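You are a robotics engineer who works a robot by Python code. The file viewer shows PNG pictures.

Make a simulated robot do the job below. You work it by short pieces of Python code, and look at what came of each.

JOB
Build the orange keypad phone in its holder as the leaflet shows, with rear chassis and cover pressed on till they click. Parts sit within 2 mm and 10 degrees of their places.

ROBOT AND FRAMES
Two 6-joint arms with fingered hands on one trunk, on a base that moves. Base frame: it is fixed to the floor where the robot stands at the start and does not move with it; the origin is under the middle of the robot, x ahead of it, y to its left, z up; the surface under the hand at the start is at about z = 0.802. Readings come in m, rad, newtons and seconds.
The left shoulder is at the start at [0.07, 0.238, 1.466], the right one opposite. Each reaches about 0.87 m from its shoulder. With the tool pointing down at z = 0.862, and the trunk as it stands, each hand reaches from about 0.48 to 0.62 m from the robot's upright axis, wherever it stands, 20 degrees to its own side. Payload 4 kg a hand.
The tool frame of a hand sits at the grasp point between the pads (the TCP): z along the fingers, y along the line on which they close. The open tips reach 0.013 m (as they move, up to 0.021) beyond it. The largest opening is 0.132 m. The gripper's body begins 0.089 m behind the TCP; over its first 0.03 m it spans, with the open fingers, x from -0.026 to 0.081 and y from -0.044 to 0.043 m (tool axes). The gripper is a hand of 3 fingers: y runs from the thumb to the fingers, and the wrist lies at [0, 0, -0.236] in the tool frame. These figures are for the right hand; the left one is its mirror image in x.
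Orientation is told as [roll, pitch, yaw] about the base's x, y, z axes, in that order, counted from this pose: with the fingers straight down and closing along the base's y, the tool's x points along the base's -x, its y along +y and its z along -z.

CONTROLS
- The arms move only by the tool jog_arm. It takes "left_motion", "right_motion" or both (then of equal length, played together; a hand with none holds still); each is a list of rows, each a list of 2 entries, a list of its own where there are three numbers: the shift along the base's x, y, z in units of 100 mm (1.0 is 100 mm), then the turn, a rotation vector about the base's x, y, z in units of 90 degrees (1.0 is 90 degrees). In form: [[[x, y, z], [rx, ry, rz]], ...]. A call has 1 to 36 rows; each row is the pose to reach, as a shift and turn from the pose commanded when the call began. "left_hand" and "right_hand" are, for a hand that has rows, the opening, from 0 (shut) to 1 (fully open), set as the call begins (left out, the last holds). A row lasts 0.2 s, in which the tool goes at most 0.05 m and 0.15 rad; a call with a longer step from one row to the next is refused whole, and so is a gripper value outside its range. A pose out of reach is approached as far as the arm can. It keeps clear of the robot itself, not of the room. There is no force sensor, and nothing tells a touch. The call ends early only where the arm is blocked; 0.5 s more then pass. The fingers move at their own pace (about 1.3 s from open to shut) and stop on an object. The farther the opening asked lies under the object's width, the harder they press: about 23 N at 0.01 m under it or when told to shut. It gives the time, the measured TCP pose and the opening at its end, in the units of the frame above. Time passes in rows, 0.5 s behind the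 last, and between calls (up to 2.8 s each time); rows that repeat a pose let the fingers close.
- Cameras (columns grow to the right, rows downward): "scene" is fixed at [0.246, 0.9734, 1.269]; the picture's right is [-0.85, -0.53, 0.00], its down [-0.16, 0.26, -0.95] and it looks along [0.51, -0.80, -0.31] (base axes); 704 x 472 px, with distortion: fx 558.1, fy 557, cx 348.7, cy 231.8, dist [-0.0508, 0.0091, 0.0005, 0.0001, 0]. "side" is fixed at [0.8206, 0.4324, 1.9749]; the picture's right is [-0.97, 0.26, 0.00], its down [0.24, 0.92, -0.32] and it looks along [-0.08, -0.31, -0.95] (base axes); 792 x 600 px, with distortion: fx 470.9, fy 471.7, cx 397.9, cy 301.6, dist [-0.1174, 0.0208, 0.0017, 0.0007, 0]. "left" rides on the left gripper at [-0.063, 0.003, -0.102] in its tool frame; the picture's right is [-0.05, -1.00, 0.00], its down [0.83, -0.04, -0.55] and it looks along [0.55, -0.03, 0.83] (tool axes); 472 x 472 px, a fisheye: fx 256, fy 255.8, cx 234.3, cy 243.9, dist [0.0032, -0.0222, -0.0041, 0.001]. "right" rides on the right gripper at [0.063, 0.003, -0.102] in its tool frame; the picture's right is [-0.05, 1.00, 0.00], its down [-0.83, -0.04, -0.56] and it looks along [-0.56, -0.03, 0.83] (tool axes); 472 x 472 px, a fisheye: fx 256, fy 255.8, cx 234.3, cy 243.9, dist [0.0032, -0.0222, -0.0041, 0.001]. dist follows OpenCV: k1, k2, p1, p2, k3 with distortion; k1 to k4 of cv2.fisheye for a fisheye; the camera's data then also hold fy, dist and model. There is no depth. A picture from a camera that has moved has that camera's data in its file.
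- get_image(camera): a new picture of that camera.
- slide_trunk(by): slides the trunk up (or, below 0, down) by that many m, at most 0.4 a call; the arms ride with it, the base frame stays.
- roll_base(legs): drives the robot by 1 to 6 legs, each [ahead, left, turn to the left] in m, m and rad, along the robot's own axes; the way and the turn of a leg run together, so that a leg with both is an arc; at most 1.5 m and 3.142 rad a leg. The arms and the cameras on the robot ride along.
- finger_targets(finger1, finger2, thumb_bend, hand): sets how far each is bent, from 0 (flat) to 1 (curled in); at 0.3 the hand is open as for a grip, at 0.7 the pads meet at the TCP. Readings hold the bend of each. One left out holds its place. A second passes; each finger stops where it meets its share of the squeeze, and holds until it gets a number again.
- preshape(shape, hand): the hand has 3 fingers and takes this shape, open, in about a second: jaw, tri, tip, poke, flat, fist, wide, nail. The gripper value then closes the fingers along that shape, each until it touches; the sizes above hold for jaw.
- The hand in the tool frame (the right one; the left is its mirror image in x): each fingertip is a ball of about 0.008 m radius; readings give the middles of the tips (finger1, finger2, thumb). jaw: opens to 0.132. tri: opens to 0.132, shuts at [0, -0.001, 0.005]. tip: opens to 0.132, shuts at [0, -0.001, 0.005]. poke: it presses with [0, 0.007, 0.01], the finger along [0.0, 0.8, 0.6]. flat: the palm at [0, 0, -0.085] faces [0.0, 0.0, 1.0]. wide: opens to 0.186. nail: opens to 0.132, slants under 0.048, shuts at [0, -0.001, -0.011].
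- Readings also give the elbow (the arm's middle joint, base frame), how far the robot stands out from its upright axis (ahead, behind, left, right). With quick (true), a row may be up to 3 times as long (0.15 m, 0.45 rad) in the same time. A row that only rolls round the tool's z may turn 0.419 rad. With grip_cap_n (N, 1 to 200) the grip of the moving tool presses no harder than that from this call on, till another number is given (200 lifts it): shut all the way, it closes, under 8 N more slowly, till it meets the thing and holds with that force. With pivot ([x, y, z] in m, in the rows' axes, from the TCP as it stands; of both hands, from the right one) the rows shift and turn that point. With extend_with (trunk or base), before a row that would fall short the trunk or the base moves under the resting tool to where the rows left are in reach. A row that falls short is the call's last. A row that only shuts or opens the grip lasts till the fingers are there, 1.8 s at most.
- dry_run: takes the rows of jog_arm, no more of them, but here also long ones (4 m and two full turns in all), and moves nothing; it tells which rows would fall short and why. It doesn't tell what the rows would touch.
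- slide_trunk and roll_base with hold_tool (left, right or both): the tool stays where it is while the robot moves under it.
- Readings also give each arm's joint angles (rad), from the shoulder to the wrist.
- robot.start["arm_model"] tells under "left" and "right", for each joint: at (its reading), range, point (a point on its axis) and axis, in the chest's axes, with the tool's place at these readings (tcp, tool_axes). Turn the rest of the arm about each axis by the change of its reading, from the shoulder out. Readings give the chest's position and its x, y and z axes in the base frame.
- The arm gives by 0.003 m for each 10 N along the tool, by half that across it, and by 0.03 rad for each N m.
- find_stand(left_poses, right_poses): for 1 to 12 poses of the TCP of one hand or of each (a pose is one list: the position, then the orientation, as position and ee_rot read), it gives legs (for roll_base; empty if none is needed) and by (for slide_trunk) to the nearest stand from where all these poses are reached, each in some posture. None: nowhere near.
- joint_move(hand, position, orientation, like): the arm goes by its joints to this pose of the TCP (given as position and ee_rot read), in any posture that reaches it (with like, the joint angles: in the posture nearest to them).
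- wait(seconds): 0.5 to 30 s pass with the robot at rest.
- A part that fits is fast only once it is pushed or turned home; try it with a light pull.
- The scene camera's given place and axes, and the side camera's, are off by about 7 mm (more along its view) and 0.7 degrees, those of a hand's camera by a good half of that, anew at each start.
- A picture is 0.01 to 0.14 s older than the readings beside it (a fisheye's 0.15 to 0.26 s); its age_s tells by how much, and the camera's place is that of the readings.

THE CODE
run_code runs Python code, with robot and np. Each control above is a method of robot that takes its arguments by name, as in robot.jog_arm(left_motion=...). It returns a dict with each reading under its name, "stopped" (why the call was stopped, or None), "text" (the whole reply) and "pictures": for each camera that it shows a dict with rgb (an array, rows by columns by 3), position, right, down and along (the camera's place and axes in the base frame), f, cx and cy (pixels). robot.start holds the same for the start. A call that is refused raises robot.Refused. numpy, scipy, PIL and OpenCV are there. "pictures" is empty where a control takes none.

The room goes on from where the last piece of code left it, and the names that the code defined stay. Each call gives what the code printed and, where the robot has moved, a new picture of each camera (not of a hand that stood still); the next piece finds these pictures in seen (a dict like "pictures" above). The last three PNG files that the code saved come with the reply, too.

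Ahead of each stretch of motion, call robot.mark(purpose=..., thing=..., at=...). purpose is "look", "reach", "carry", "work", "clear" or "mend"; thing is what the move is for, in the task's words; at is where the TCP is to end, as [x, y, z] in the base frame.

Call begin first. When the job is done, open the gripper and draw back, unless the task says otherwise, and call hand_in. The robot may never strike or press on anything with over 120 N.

Request:
begin()

```text
The code runs in /workdir/runs/start0.
time: 0.0
left_position: [0.5668, 0.1463, 1.085]
left_ee_rot: [0.0, 0.003, -0.001]
left_width: 0.1321
left_shape: jaw
left_bend: [0.3, 0.3, 0.3]
left_fingertips: [[-0.0111, 0.0731, 0.0049], [0.0121, 0.0737, 0.0044], [-0.0006, -0.0746, 0.0042]]
left_joint angles: [0.574, -0.23, 0.0, 1.417, -0.211, -1.993, 1.609]
left_elbow: [0.2656, 0.1665, 1.2191]
right_position: [0.4949, -0.3246, 1.0359]
right_ee_rot: [0.0, 0.002, 0.0]
right_width: 0.1321
right_shape: jaw
right_bend: [0.3, 0.3, 0.3]
right_fingertips: [[0.0124, 0.0739, 0.0048], [-0.0113, 0.0739, 0.0047], [-0.0003, -0.0745, 0.0041]]
right_joint angles: [0.295, 0.269, 0.0, 1.672, 0.279, -1.962, -1.543]
right_elbow: [0.1902, -0.3222, 1.18]
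trunk travel left (down, up): [-0.912, 0.028]
robot x, y, heading: [0.0008, -0.0026, -0.002]
stands out: [0.654, 0.235, 0.303, 0.409]
chest position: [0.0029, -0.0, 1.4671]
chest axes: [[1.0, 0.0, -0.0028], [0.0, 1.0, 0.0006], [0.0028, -0.0006, 1.0]]
at 0 s; pictures: scene, right, left, side
```

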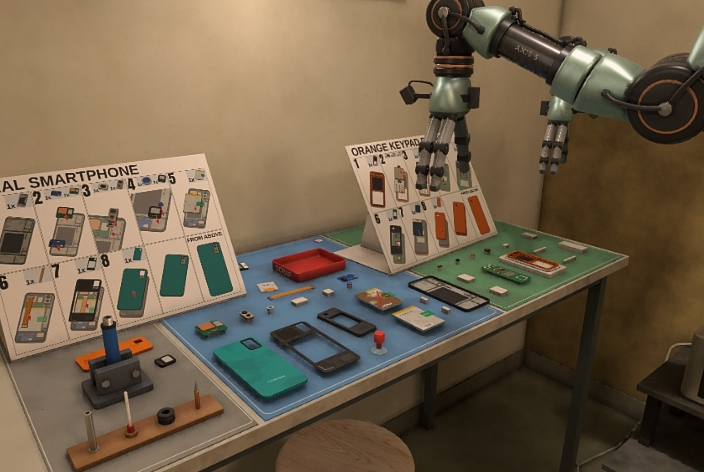

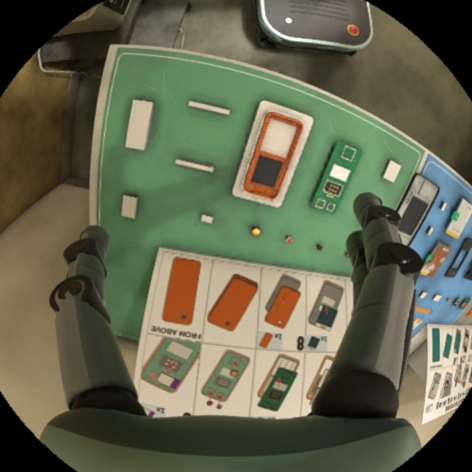

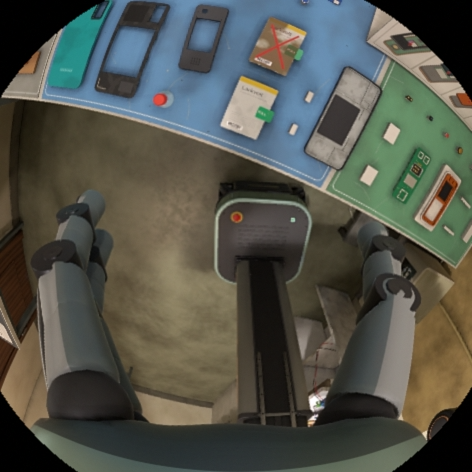

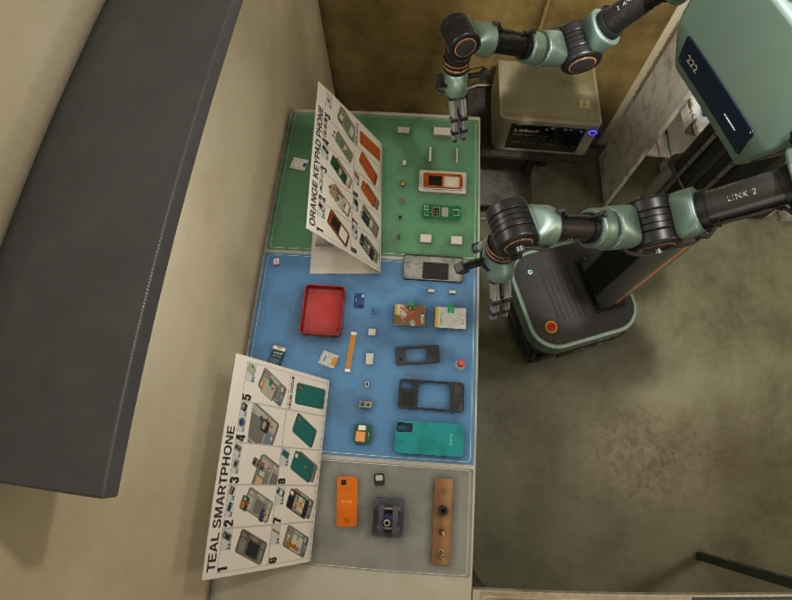

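```python
from PIL import Image
import cv2, json
print(robot.start.keys())
for k,v in robot.start['pictures'].items():
    print(k, {a:(b if a!='rgb' else b.shape) for a,b in v.items()})
print(robot.start['arm_model'])
def crop(p, box, s, name):
    im = p['rgb'] if isinstance(p,dict) else p
    x0,y0,x1,y1=box
    c=cv2.resize(np.ascontiguousarray(im[y0:y1,x0:x1]),None,fx=s,fy=s,interpolation=cv2.INTER_CUBIC)
    Image.fromarray(c).save(name)
P=robot.start['pictures']
crop(P['right'],(130,230,370,430),5,'a.png')
crop(P['scene'],(335,125,515,285),6,'b.png')
crop(P['side'],(290,70,490,290),5,'c.png')
```

```text
dict_keys(['stopped', 'text', 'time', 'left_position', 'left_ee_rot', 'left_width', 'left_shape', 'left_bend', 'left_fingertips', 'left_joint angles', 'left_elbow', 'right_position', 'right_ee_rot', 'right_width', 'right_shape', 'right_bend', 'right_fingertips', 'right_joint angles', 'right_elbow', 'trunk travel left (down, up)', 'robot x, y, heading', 'stands out', 'chest position', 'chest axes', 'pictures', 'arm_model'])
scene {'position': array([0.246 , 0.9734, 1.269 ]), 'right': array([-0.8453, -0.5342,  0.    ]), 'down': array([-0.1633,  0.2584, -0.9521]), 'along': array([ 0.5087, -0.8049, -0.3057]), 'f': 558.1, 'cx': 348.7, 'cy': 231.8, 'fy': 557.0, 'dist': array([-0.0508,  0.0091,  0.0005,  0.0001,  0.    ]), 'model': 'radial', 'age_s': 0.07, 'rgb': (472, 704, 3)}
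right {'position': array([ 0.4301, -0.3205,  1.1375]), 'right': array([0.0512, 0.9987, 0.0016]), 'down': array([ 0.8306, -0.0434,  0.5553]), 'along': array([ 0.5546, -0.0271, -0.8317]), 'f': 256.0, 'cx': 234.3, 'cy': 243.9, 'fy': 255.8, 'dist': array([ 0.0032, -0.0222, -0.0041,  0.001 ]), 'model': 'fisheye', 'age_s': 0.221, 'rgb': (472, 472, 3)}
left {'position': array([0.629 , 0.1493, 1.1871]), 'right': array([ 5.110e-02, -9.987e-01,  5.000e-04]), 'down': array([-0.8301, -0.0423,  0.5559]), 'along': array([-0.5552, -0.0289, -0.8312]), 'f': 256.0, 'cx': 234.3, 'cy': 243.9, 'fy': 255.8, 'dist': array([ 0.0032, -0.0222, -0.0041,  0.001 ]), 'model': 'fisheye', 'age_s': 0.174, 'rgb': (472, 472, 3)}
side {'position': array([0.8206, 0.4324, 1.9749]), 'right': array([-0.9666,  0.2564,  0.    ]), 'down': array([ 0.243 ,  0.9158, -0.3198]), 'along': array([-0.082 , -0.3091, -0.9475]), 'f': 470.9, 'cx': 397.9, 'cy': 301.6, 'fy': 471.7, 'dist': array([-0.1174,  0.0208,  0.0017,  0.0007,  0.    ]), 'model': 'radial', 'age_s': 0.119, 'rgb': (600, 792, 3)}
{'left': {'at': [0.57369, -0.23003, 0.0, 1.41703, -0.21171, -1.99264, 1.60937], 'range': [[-1.15192, 2.96706], [-0.40143, 2.56563], [0.0, 0.0], [0.03491, 2.51327], [-2.86234, 2.86234], [-2.00713, 2.00713], [-3.00197, 3.00197]], 'point': [[0.0659, 0.1688, 0.0005], [0.0659, 0.2386, 0.0005], [0.117, 0.2166, -0.078], [0.2611, 0.1654, -0.2448], [0.3648, 0.1551, -0.2297], [0.56, 0.1477, -0.141], [0.5602, 0.1476, -0.196]], 'axis': [[0.0, -1.0, 0.0006], [0.8384, 0.0003, 0.5451], [0.0, 0.0, 0.0], [-0.1243, -0.9735, 0.1918], [-0.9098, 0.0347, -0.4135], [-0.0383, -0.9993, 0.0005], [-0.0045, 0.0007, 1.0]], 'slides': [False, False, False, False, False, False, False], 'tcp': [0.5611, 0.1475, -0.3774], 'tool_axes': [[-1.0, -0.0002, -0.0045], [-0.0002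, 1.0, -0.0007], [0.0045, -0.0007, -1.0]]}, 'right': {'at': [0.29583, 0.26913, 0.0, 1.67133, 0.2789, -1.96158, -1.542], 'range': [[-1.15192, 2.96706], [-0.40143, 2.56563], [0.0, 0.0], [0.03491, 2.51327], [-2.86234, 2.86234], [-2.00713, 2.00713], [-3.00197, 3.00197]], 'point': [[0.0659, -0.1669, 0.0007], [0.0659, -0.2367, 0.0008], [0.0932, -0.2624, -0.0878], [0.1854, -0.3222, -0.2857], [0.2898, -0.3274, -0.2734], [0.4877, -0.3216, -0.1908], [0.488, -0.3216, -0.2458]], 'axis': [[0.0, -1.0, 0.0006], [-0.9558, -0.0002, -0.2942], [0.0, 0.0, 0.0], [-0.0782, -0.9638, 0.2548], [0.9225, 0.0269, 0.3851], [0.0289, -0.9996, 0.0008], [0.0045, -0.0006, -1.0]], 'slides': [False, False, False, False, False, False, False], 'tcp': [0.4888, -0.3217, -0.4271], 'tool_axes': [[-1.0, -0.0001, -0.0045], [-0.0001, 1.0, -0.0006], [0.0045, -0.0006, -1.0]]}}
at 0 s; pictures: a.png, b.png, c.png
```

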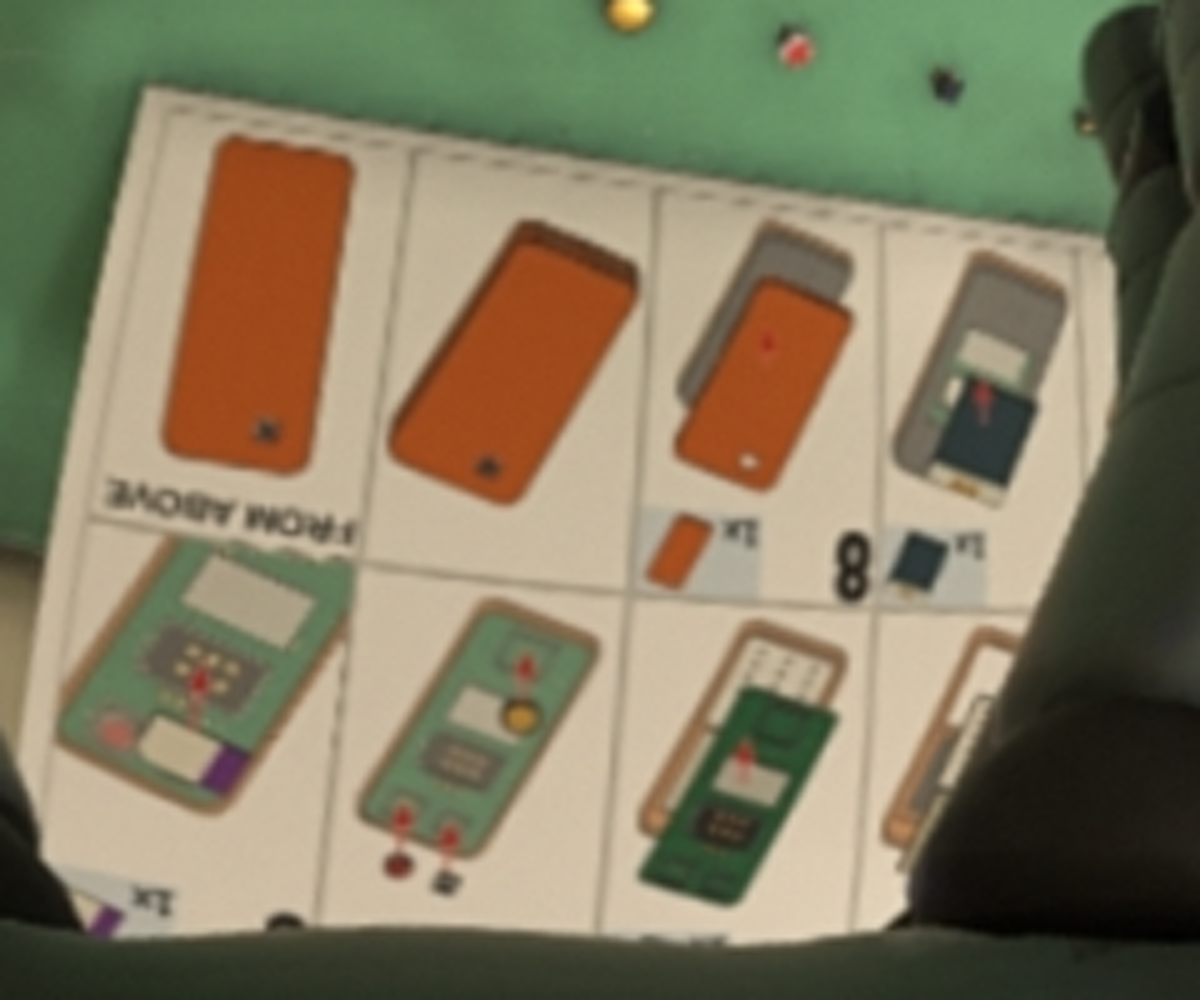

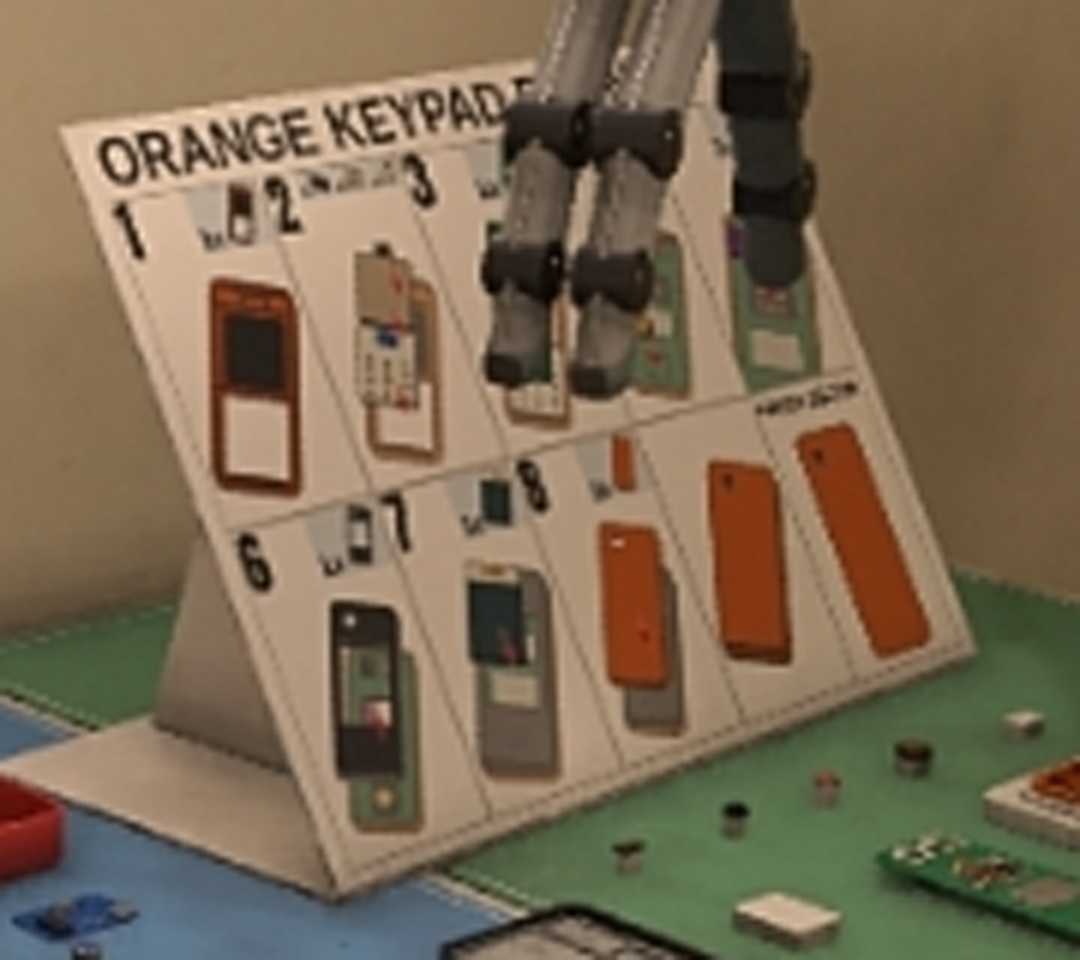

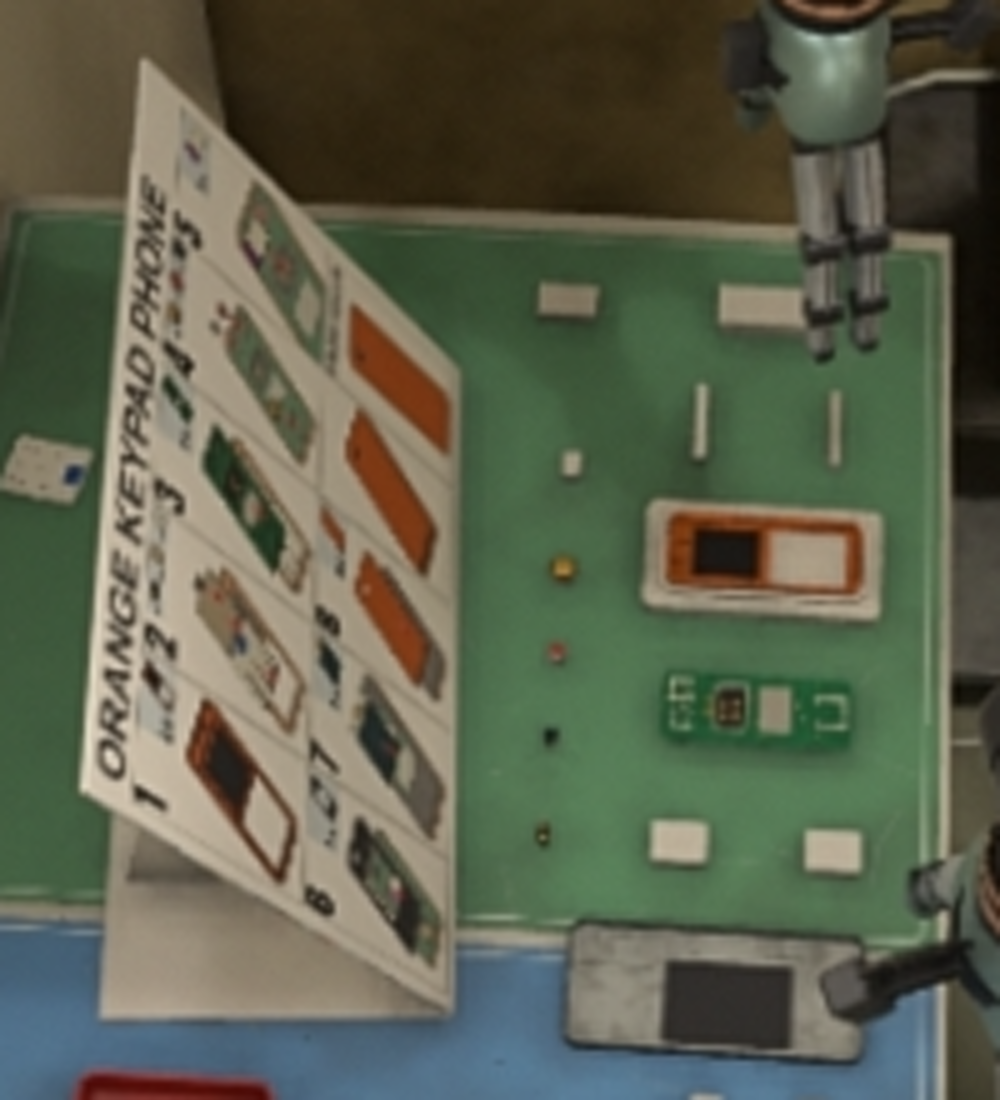

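```python
crop(P['side'],(240,240,490,470),5,'a.png')
crop(P['side'],(290,440,490,590),6,'b.png')
crop(P['scene'],(170,220,520,430),4,'c.png')
```

```text
at 0 s; pictures: a.png, b.png, c.png
```

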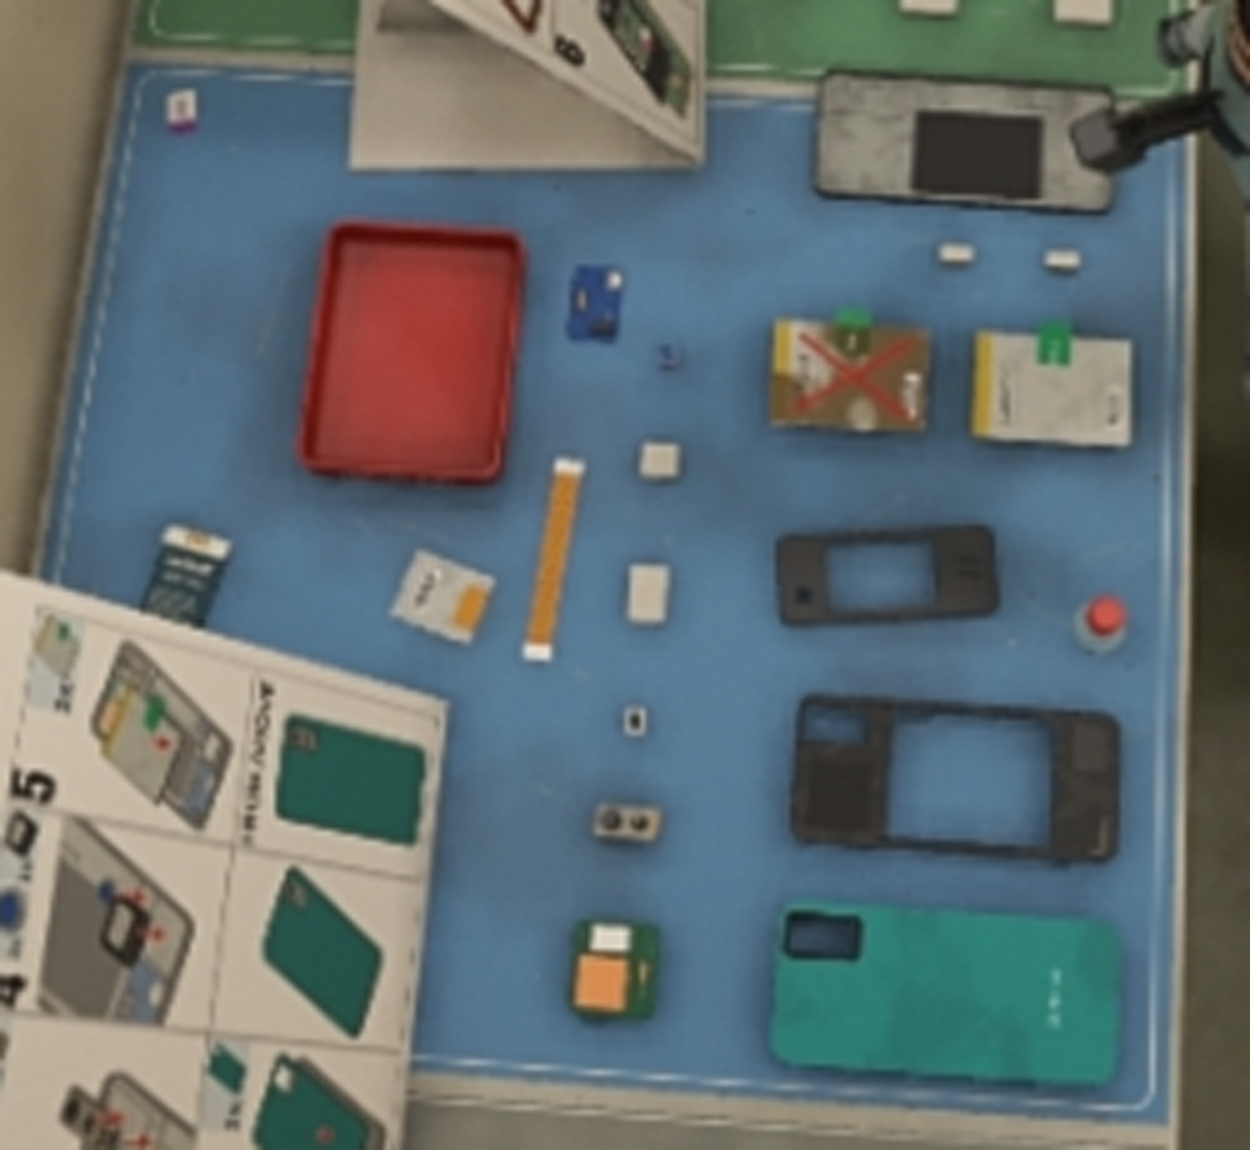

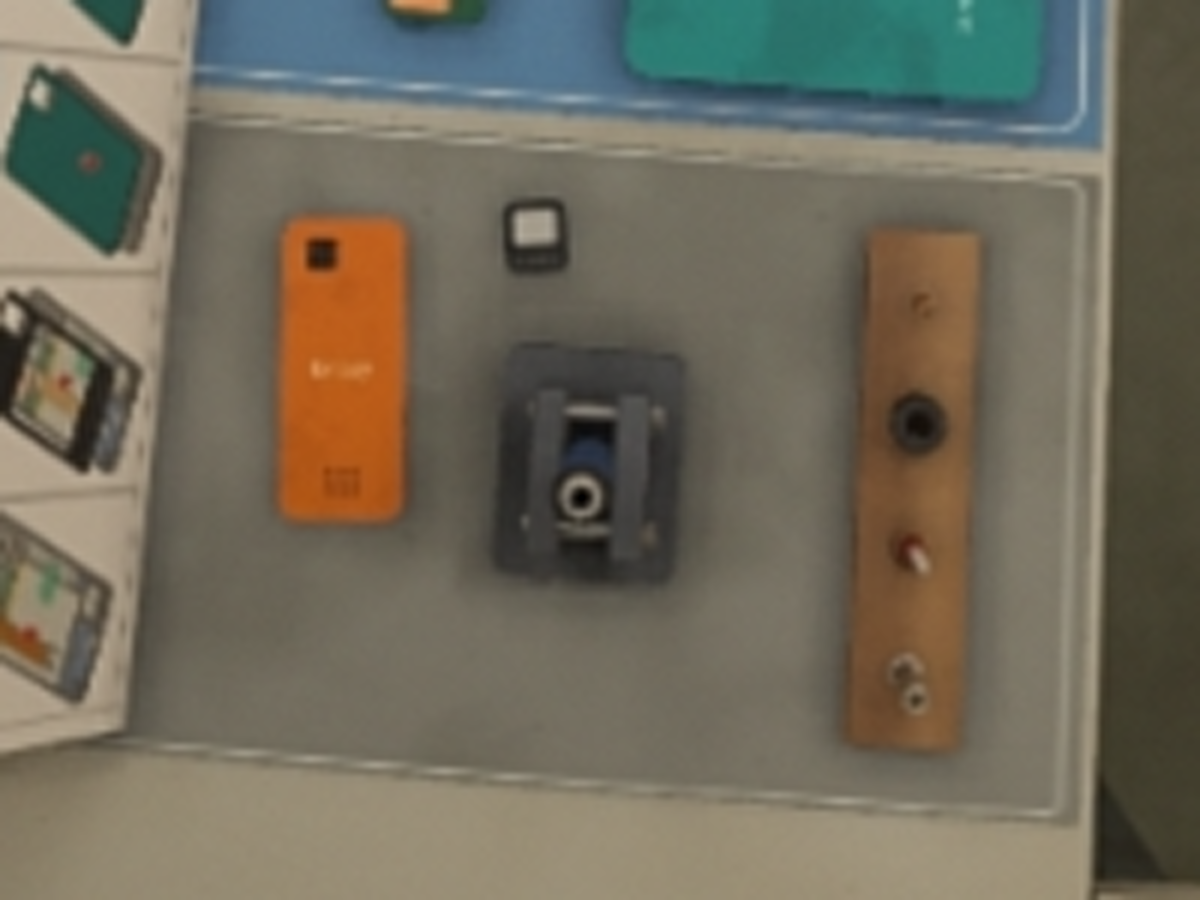

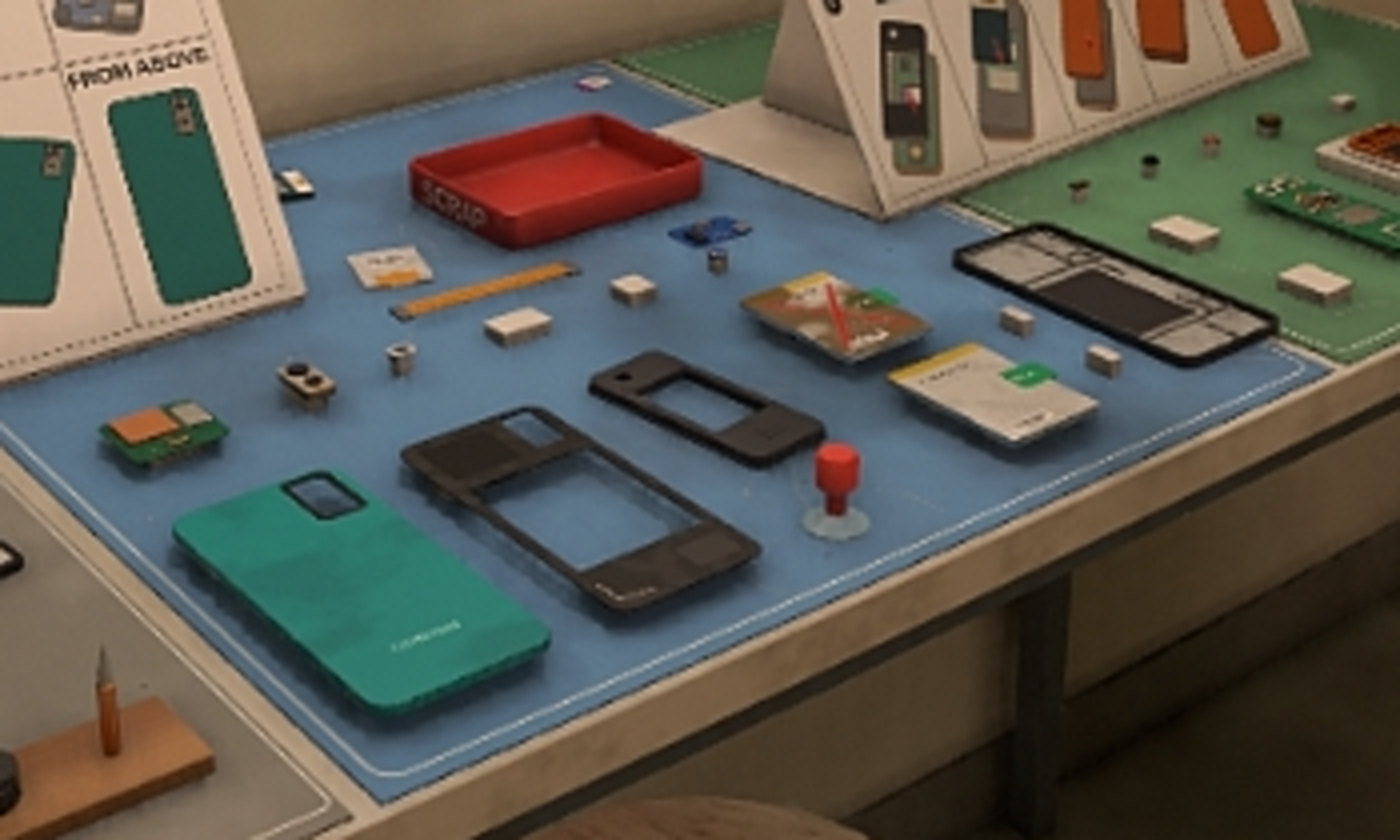

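```python
crop(P['right'],(90,60,440,280),4,'a.png')
crop(P['left'],(20,0,472,250),3,'b.png')
crop(P['scene'],(0,140,260,472),4,'c.png')
```

```text
at 0 s; pictures: a.png, b.png, c.png
```

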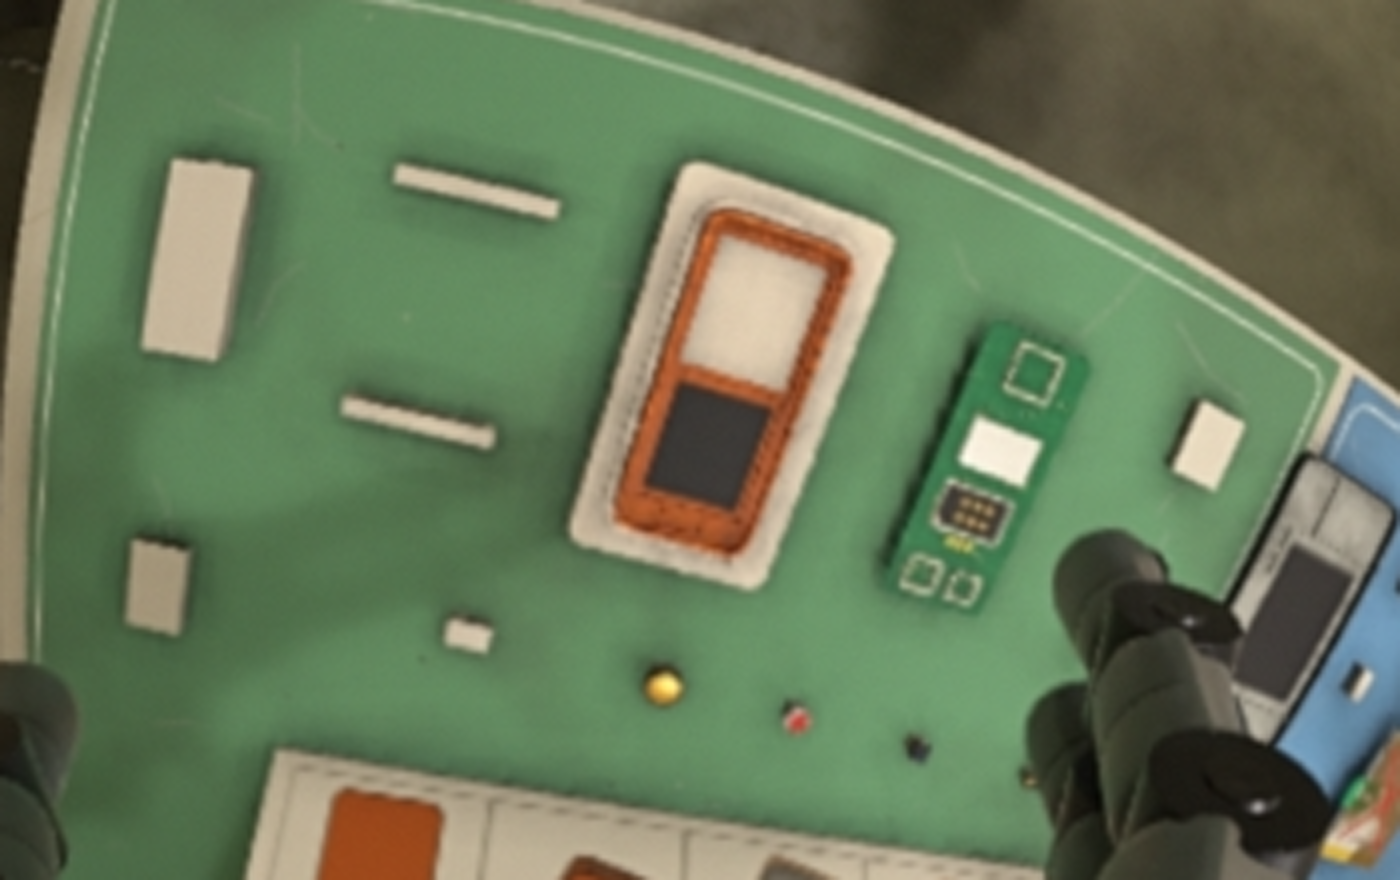

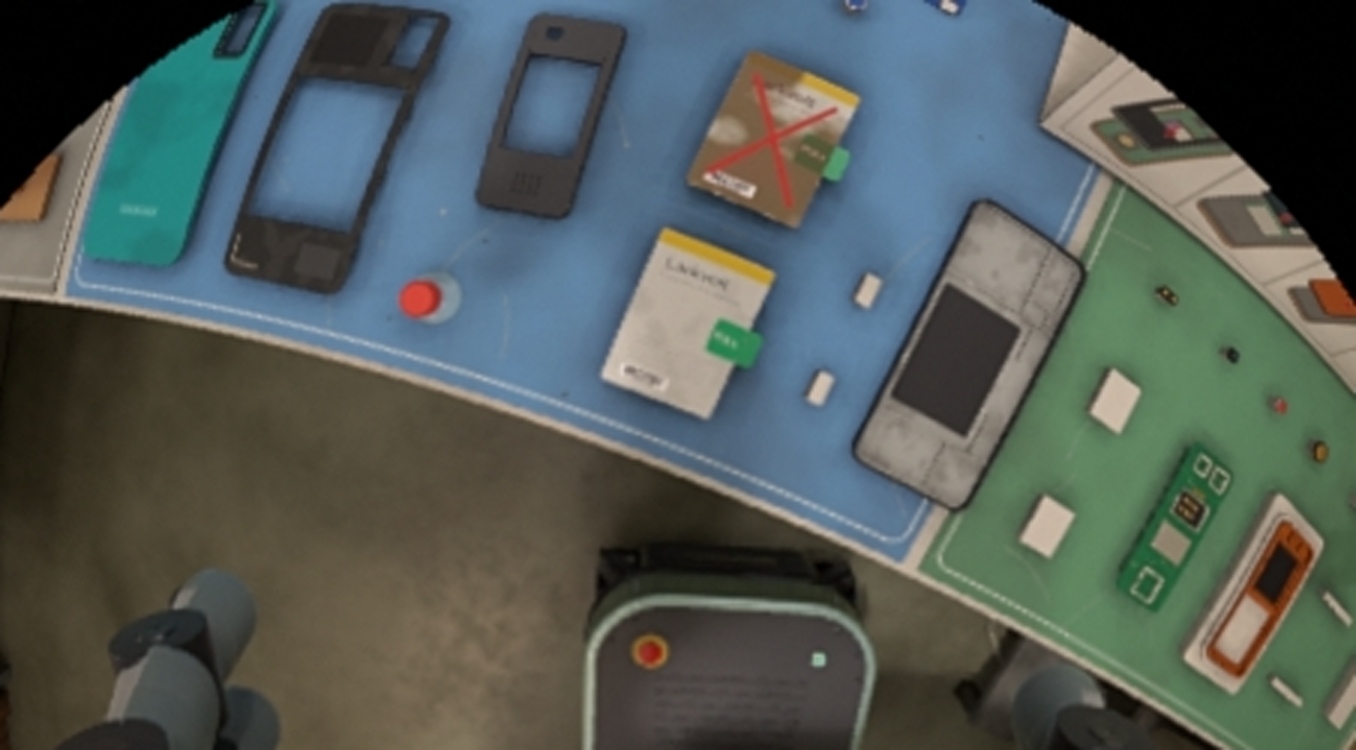

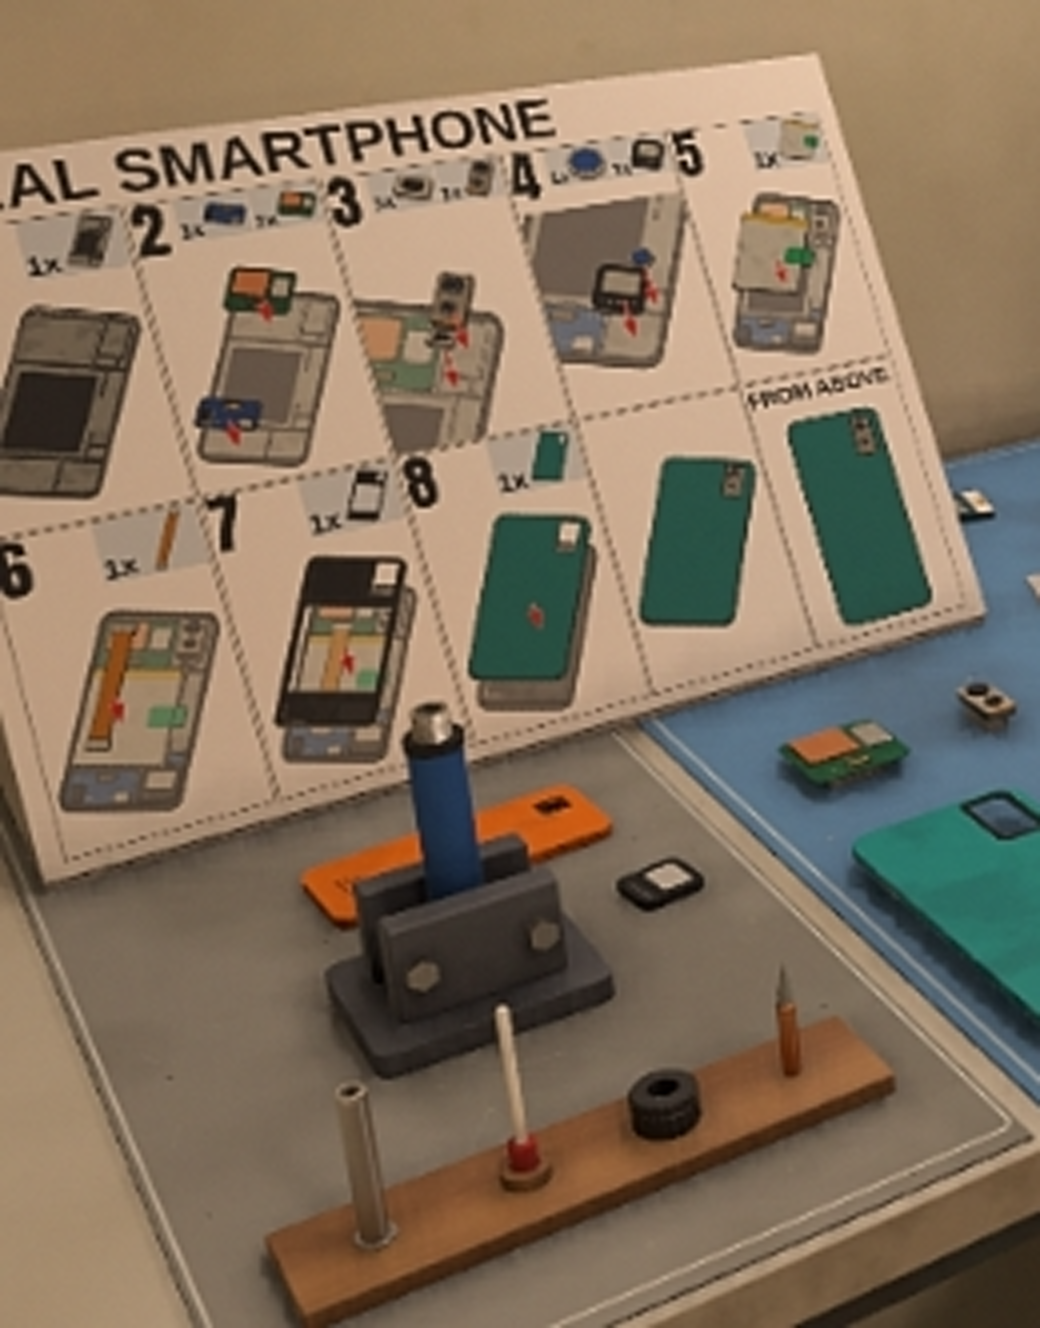

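```python
from scipy.spatial.transform import Rotation as Rot
from scipy.optimize import least_squares
def camK(p): return np.array([[p['f'],0,p['cx']],[0,p['fy'],p['cy']],[0,0,1.]])
def camR(p):
    M=np.array([p['right'],p['down'],p['along']],float)
    u,s,vt=np.linalg.svd(M); return u@vt
def rays(p,uv):
    uv=np.array(uv,float).reshape(-1,1,2)
    if p['model']=='fisheye':
        xy=(uv.reshape(-1,2)-[p['cx'],p['cy']])/[p['f'],p['fy']]
        td=np.linalg.norm(xy,axis=1); k=p['dist']; t=td.copy()
        for i in range(20):
            f=t*(1+k[0]*t**2+k[1]*t**4+k[2]*t**6+k[3]*t**8)-td
            df=1+3*k[0]*t**2+5*k[1]*t**4+7*k[2]*t**6+9*k[3]*t**8
            t=t-f/df
        d=np.c_[xy/np.maximum(td,1e-9)[:,None]*np.sin(t)[:,None],np.cos(t)]
    else:
        xy=cv2.undistortPointsIter(uv,camK(p),np.array(p['dist']),None,None,(3,50,1e-10)).reshape(-1,2)
        d=np.c_[xy,np.ones(len(xy))]; d/=np.linalg.norm(d,axis=1)[:,None]
    return d@camR(p)
def onz(p,uv,z):
    d=rays(p,uv); o=np.array(p['position'])
    t=(z-o[2])/d[:,2]
    r=o+d*t[:,None]
    return r if len(r)>1 else r[0]
def proj(p,X):
    X=np.array(X,float); sh=X.shape[:-1]; X=X.reshape(-1,3)
    c=(X-p['position'])@camR(p).T
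    k=p['dist']
    if p['model']=='fisheye':
        r=np.hypot(c[:,0],c[:,1]); t=np.arctan2(r,c[:,2])
        td=t*(1+k[0]*t**2+k[1]*t**4+k[2]*t**6+k[3]*t**8)
        xy=c[:,:2]/np.maximum(r,1e-12)[:,None]*td[:,None]
    else:
        x=c[:,0]/c[:,2]; y=c[:,1]/c[:,2]; r2=x*x+y*y
        f=1+k[0]*r2+k[1]*r2*r2+k[4]*r2**3
        xy=np.c_[x*f+2*k[2]*x*y+k[3]*(r2+2*x*x), y*f+k[2]*(r2+2*y*y)+2*k[3]*x*y]
    return (xy*[p['f'],p['fy']]+[p['cx'],p['cy']]).reshape(sh+(2,))
def tri(obs):
    A=np.zeros((3,3));b=np.zeros(3)
    for p,uv in obs:
        d=rays(p,uv)[0]; M=np.eye(3)-np.outer(d,d); A+=M; b+=M@p['position']
    X=np.linalg.solve(A,b)
    return X,[np.round(proj(p,X)-uv,1) for p,uv in obs]
np.set_printoptions(precision=4,suppress=True,linewidth=150)
S=P['side']
pts=dict(holder=(442.5,182),board=(441.5,212),spk=(402.6,183.5),vib=(401.4,200.4),cam=(400,217),ear=(398.6,237),keypad=(299,164),sim=(276,262),batt=(277,355),lcd=(328.5,359),chassis=(417.5,355),cover=(347.3,501.7),
 tbl_fr=(480,117),tbl_fl=(471.5,590),tbl_br=(291,110),leafR=(382,144),leafL=(380.5,273))
for k,v in pts.items(): print(k,onz(S,v,0.805))
```

```text
holder [ 0.5009 -0.2692  0.805 ]
board [ 0.5323 -0.1751  0.805 ]
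spk [ 0.614  -0.2936  0.805 ]
vib [ 0.6319 -0.2401  0.805 ]
cam [ 0.6496 -0.1894  0.805 ]
ear [ 0.6694 -0.1302  0.805 ]
keypad [ 0.8925 -0.44    0.805 ]
sim [ 1.0113 -0.1445  0.805 ]
batt [1.0539 0.1101 0.805 ]
lcd [0.9282 0.1535 0.805 ]
chassis [0.7079 0.2009 0.805 ]
cover [0.9601 0.4963 0.805 ]
tbl_fr [ 0.3183 -0.4679  0.805 ]
tbl_fl [0.7348 0.7556 0.805 ]
tbl_br [ 0.8813 -0.6486  0.805 ]
leafR [ 0.6376 -0.4441  0.805 ]
leafL [ 0.7437 -0.0393  0.805 ]
at 0 s; pictures: none, as the robot has not moved
```

```python
C=P['scene']
a=np.radians(-18.8); U=np.array([np.cos(a),np.sin(a),0]); V=np.array([-np.sin(a),np.cos(a),0])
def T(X): X=np.array(X); return np.stack([X@U,X@V,X[...,2]],-1)
for n,o in dict(leafTL=[(C,(335+61/6,125+126/6)),(S,(290+80/5,70+792/5))],
  leafBL=[(C,(335+337/6,125+897/6)),(S,(290+452/5,70+1015/5))],
  leafBR=[(C,(335+975/6,125+652/6)),(S,(290+461/5,70+368/5))],
  tealTR=[(C,(818/4,140+53/4)),(S,(236,354))],
  tealBR=[(C,(985/4,140+615/4)),(S,(240+448/5,240+700/5))],
  sim=[(C,(170+594/4,220+83/4)),(S,(240+181/5,240+110/5))],
  tblFR=[(C,(628,257)),(S,(480,117))],
  ).items():
    X,e=tri(o); print(n,X,T(X),e)
X=onz(S,(290+142/5,70+58/5),1.01);print('leafTR',T(X))
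for z in (1.3,1.4,1.5,1.6):
    print(z,T(onz(S,[(118,496),(242,0),(0,488)],z)))
crop(S,(400,0,792,400),3,'a.png')
crop(C,(380,0,704,472),3,'b.png')
crop(P['left'],(150,150,472,472),3,'c.png')
```

```text
leafTL [ 0.8988 -0.0637  1.0769] [0.8714 0.2293 1.0769] [array([ 4.5, -1.2]), array([-3. ,  3.8])]
leafBL [ 0.7551 -0.0262  0.8171] [0.7232 0.2185 0.8171] [array([ 5.7, -1.5]), array([-3. ,  3.7])]
leafBR [ 0.6504 -0.4255  0.8197] [ 0.7528 -0.1931  0.8197] [array([ 4.7, -1.7]), array([-3. ,  3.2])]
tealTR [1.0869 0.1709 1.0764] [0.9739 0.5121 1.0764] [array([ 5.8, -0.4]), array([-3.1,  5.1])]
tealBR [0.9456 0.2189 0.8177] [0.8246 0.5119 0.8177] [array([ 7.2, -1.1]), array([-3.,  5.])]
sim [ 1.0186 -0.1295  0.8161] [1.006  0.2056 0.8161] [array([ 5.1, -1.1]), array([-2.9,  4. ])]
tblFR [ 0.333  -0.4579  0.8071] [ 0.4628 -0.3261  0.8071] [array([ 5.4, -2.2]), array([-3.3,  2.9])]
leafTR [ 0.9141 -0.2537  1.01  ]
1.3 [[ 1.0259  0.7599  1.3   ]
 [ 1.027  -0.1993  1.3   ]
 [ 1.2167  0.773   1.3   ]]
1.4 [[ 0.9683  0.7471  1.4   ]
 [ 0.9693 -0.07    1.4   ]
 [ 1.1308  0.7583  1.4   ]]
1.5 [[0.9108 0.7344 1.5   ]
 [0.9116 0.0594 1.5   ]
 [1.045  0.7436 1.5   ]]
1.6 [[0.8532 0.7216 1.6   ]
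 [0.8539 0.1888 1.6   ]
 [0.9592 0.7289 1.6   ]]
at 0 s; pictures: a.png, b.png, c.png
```

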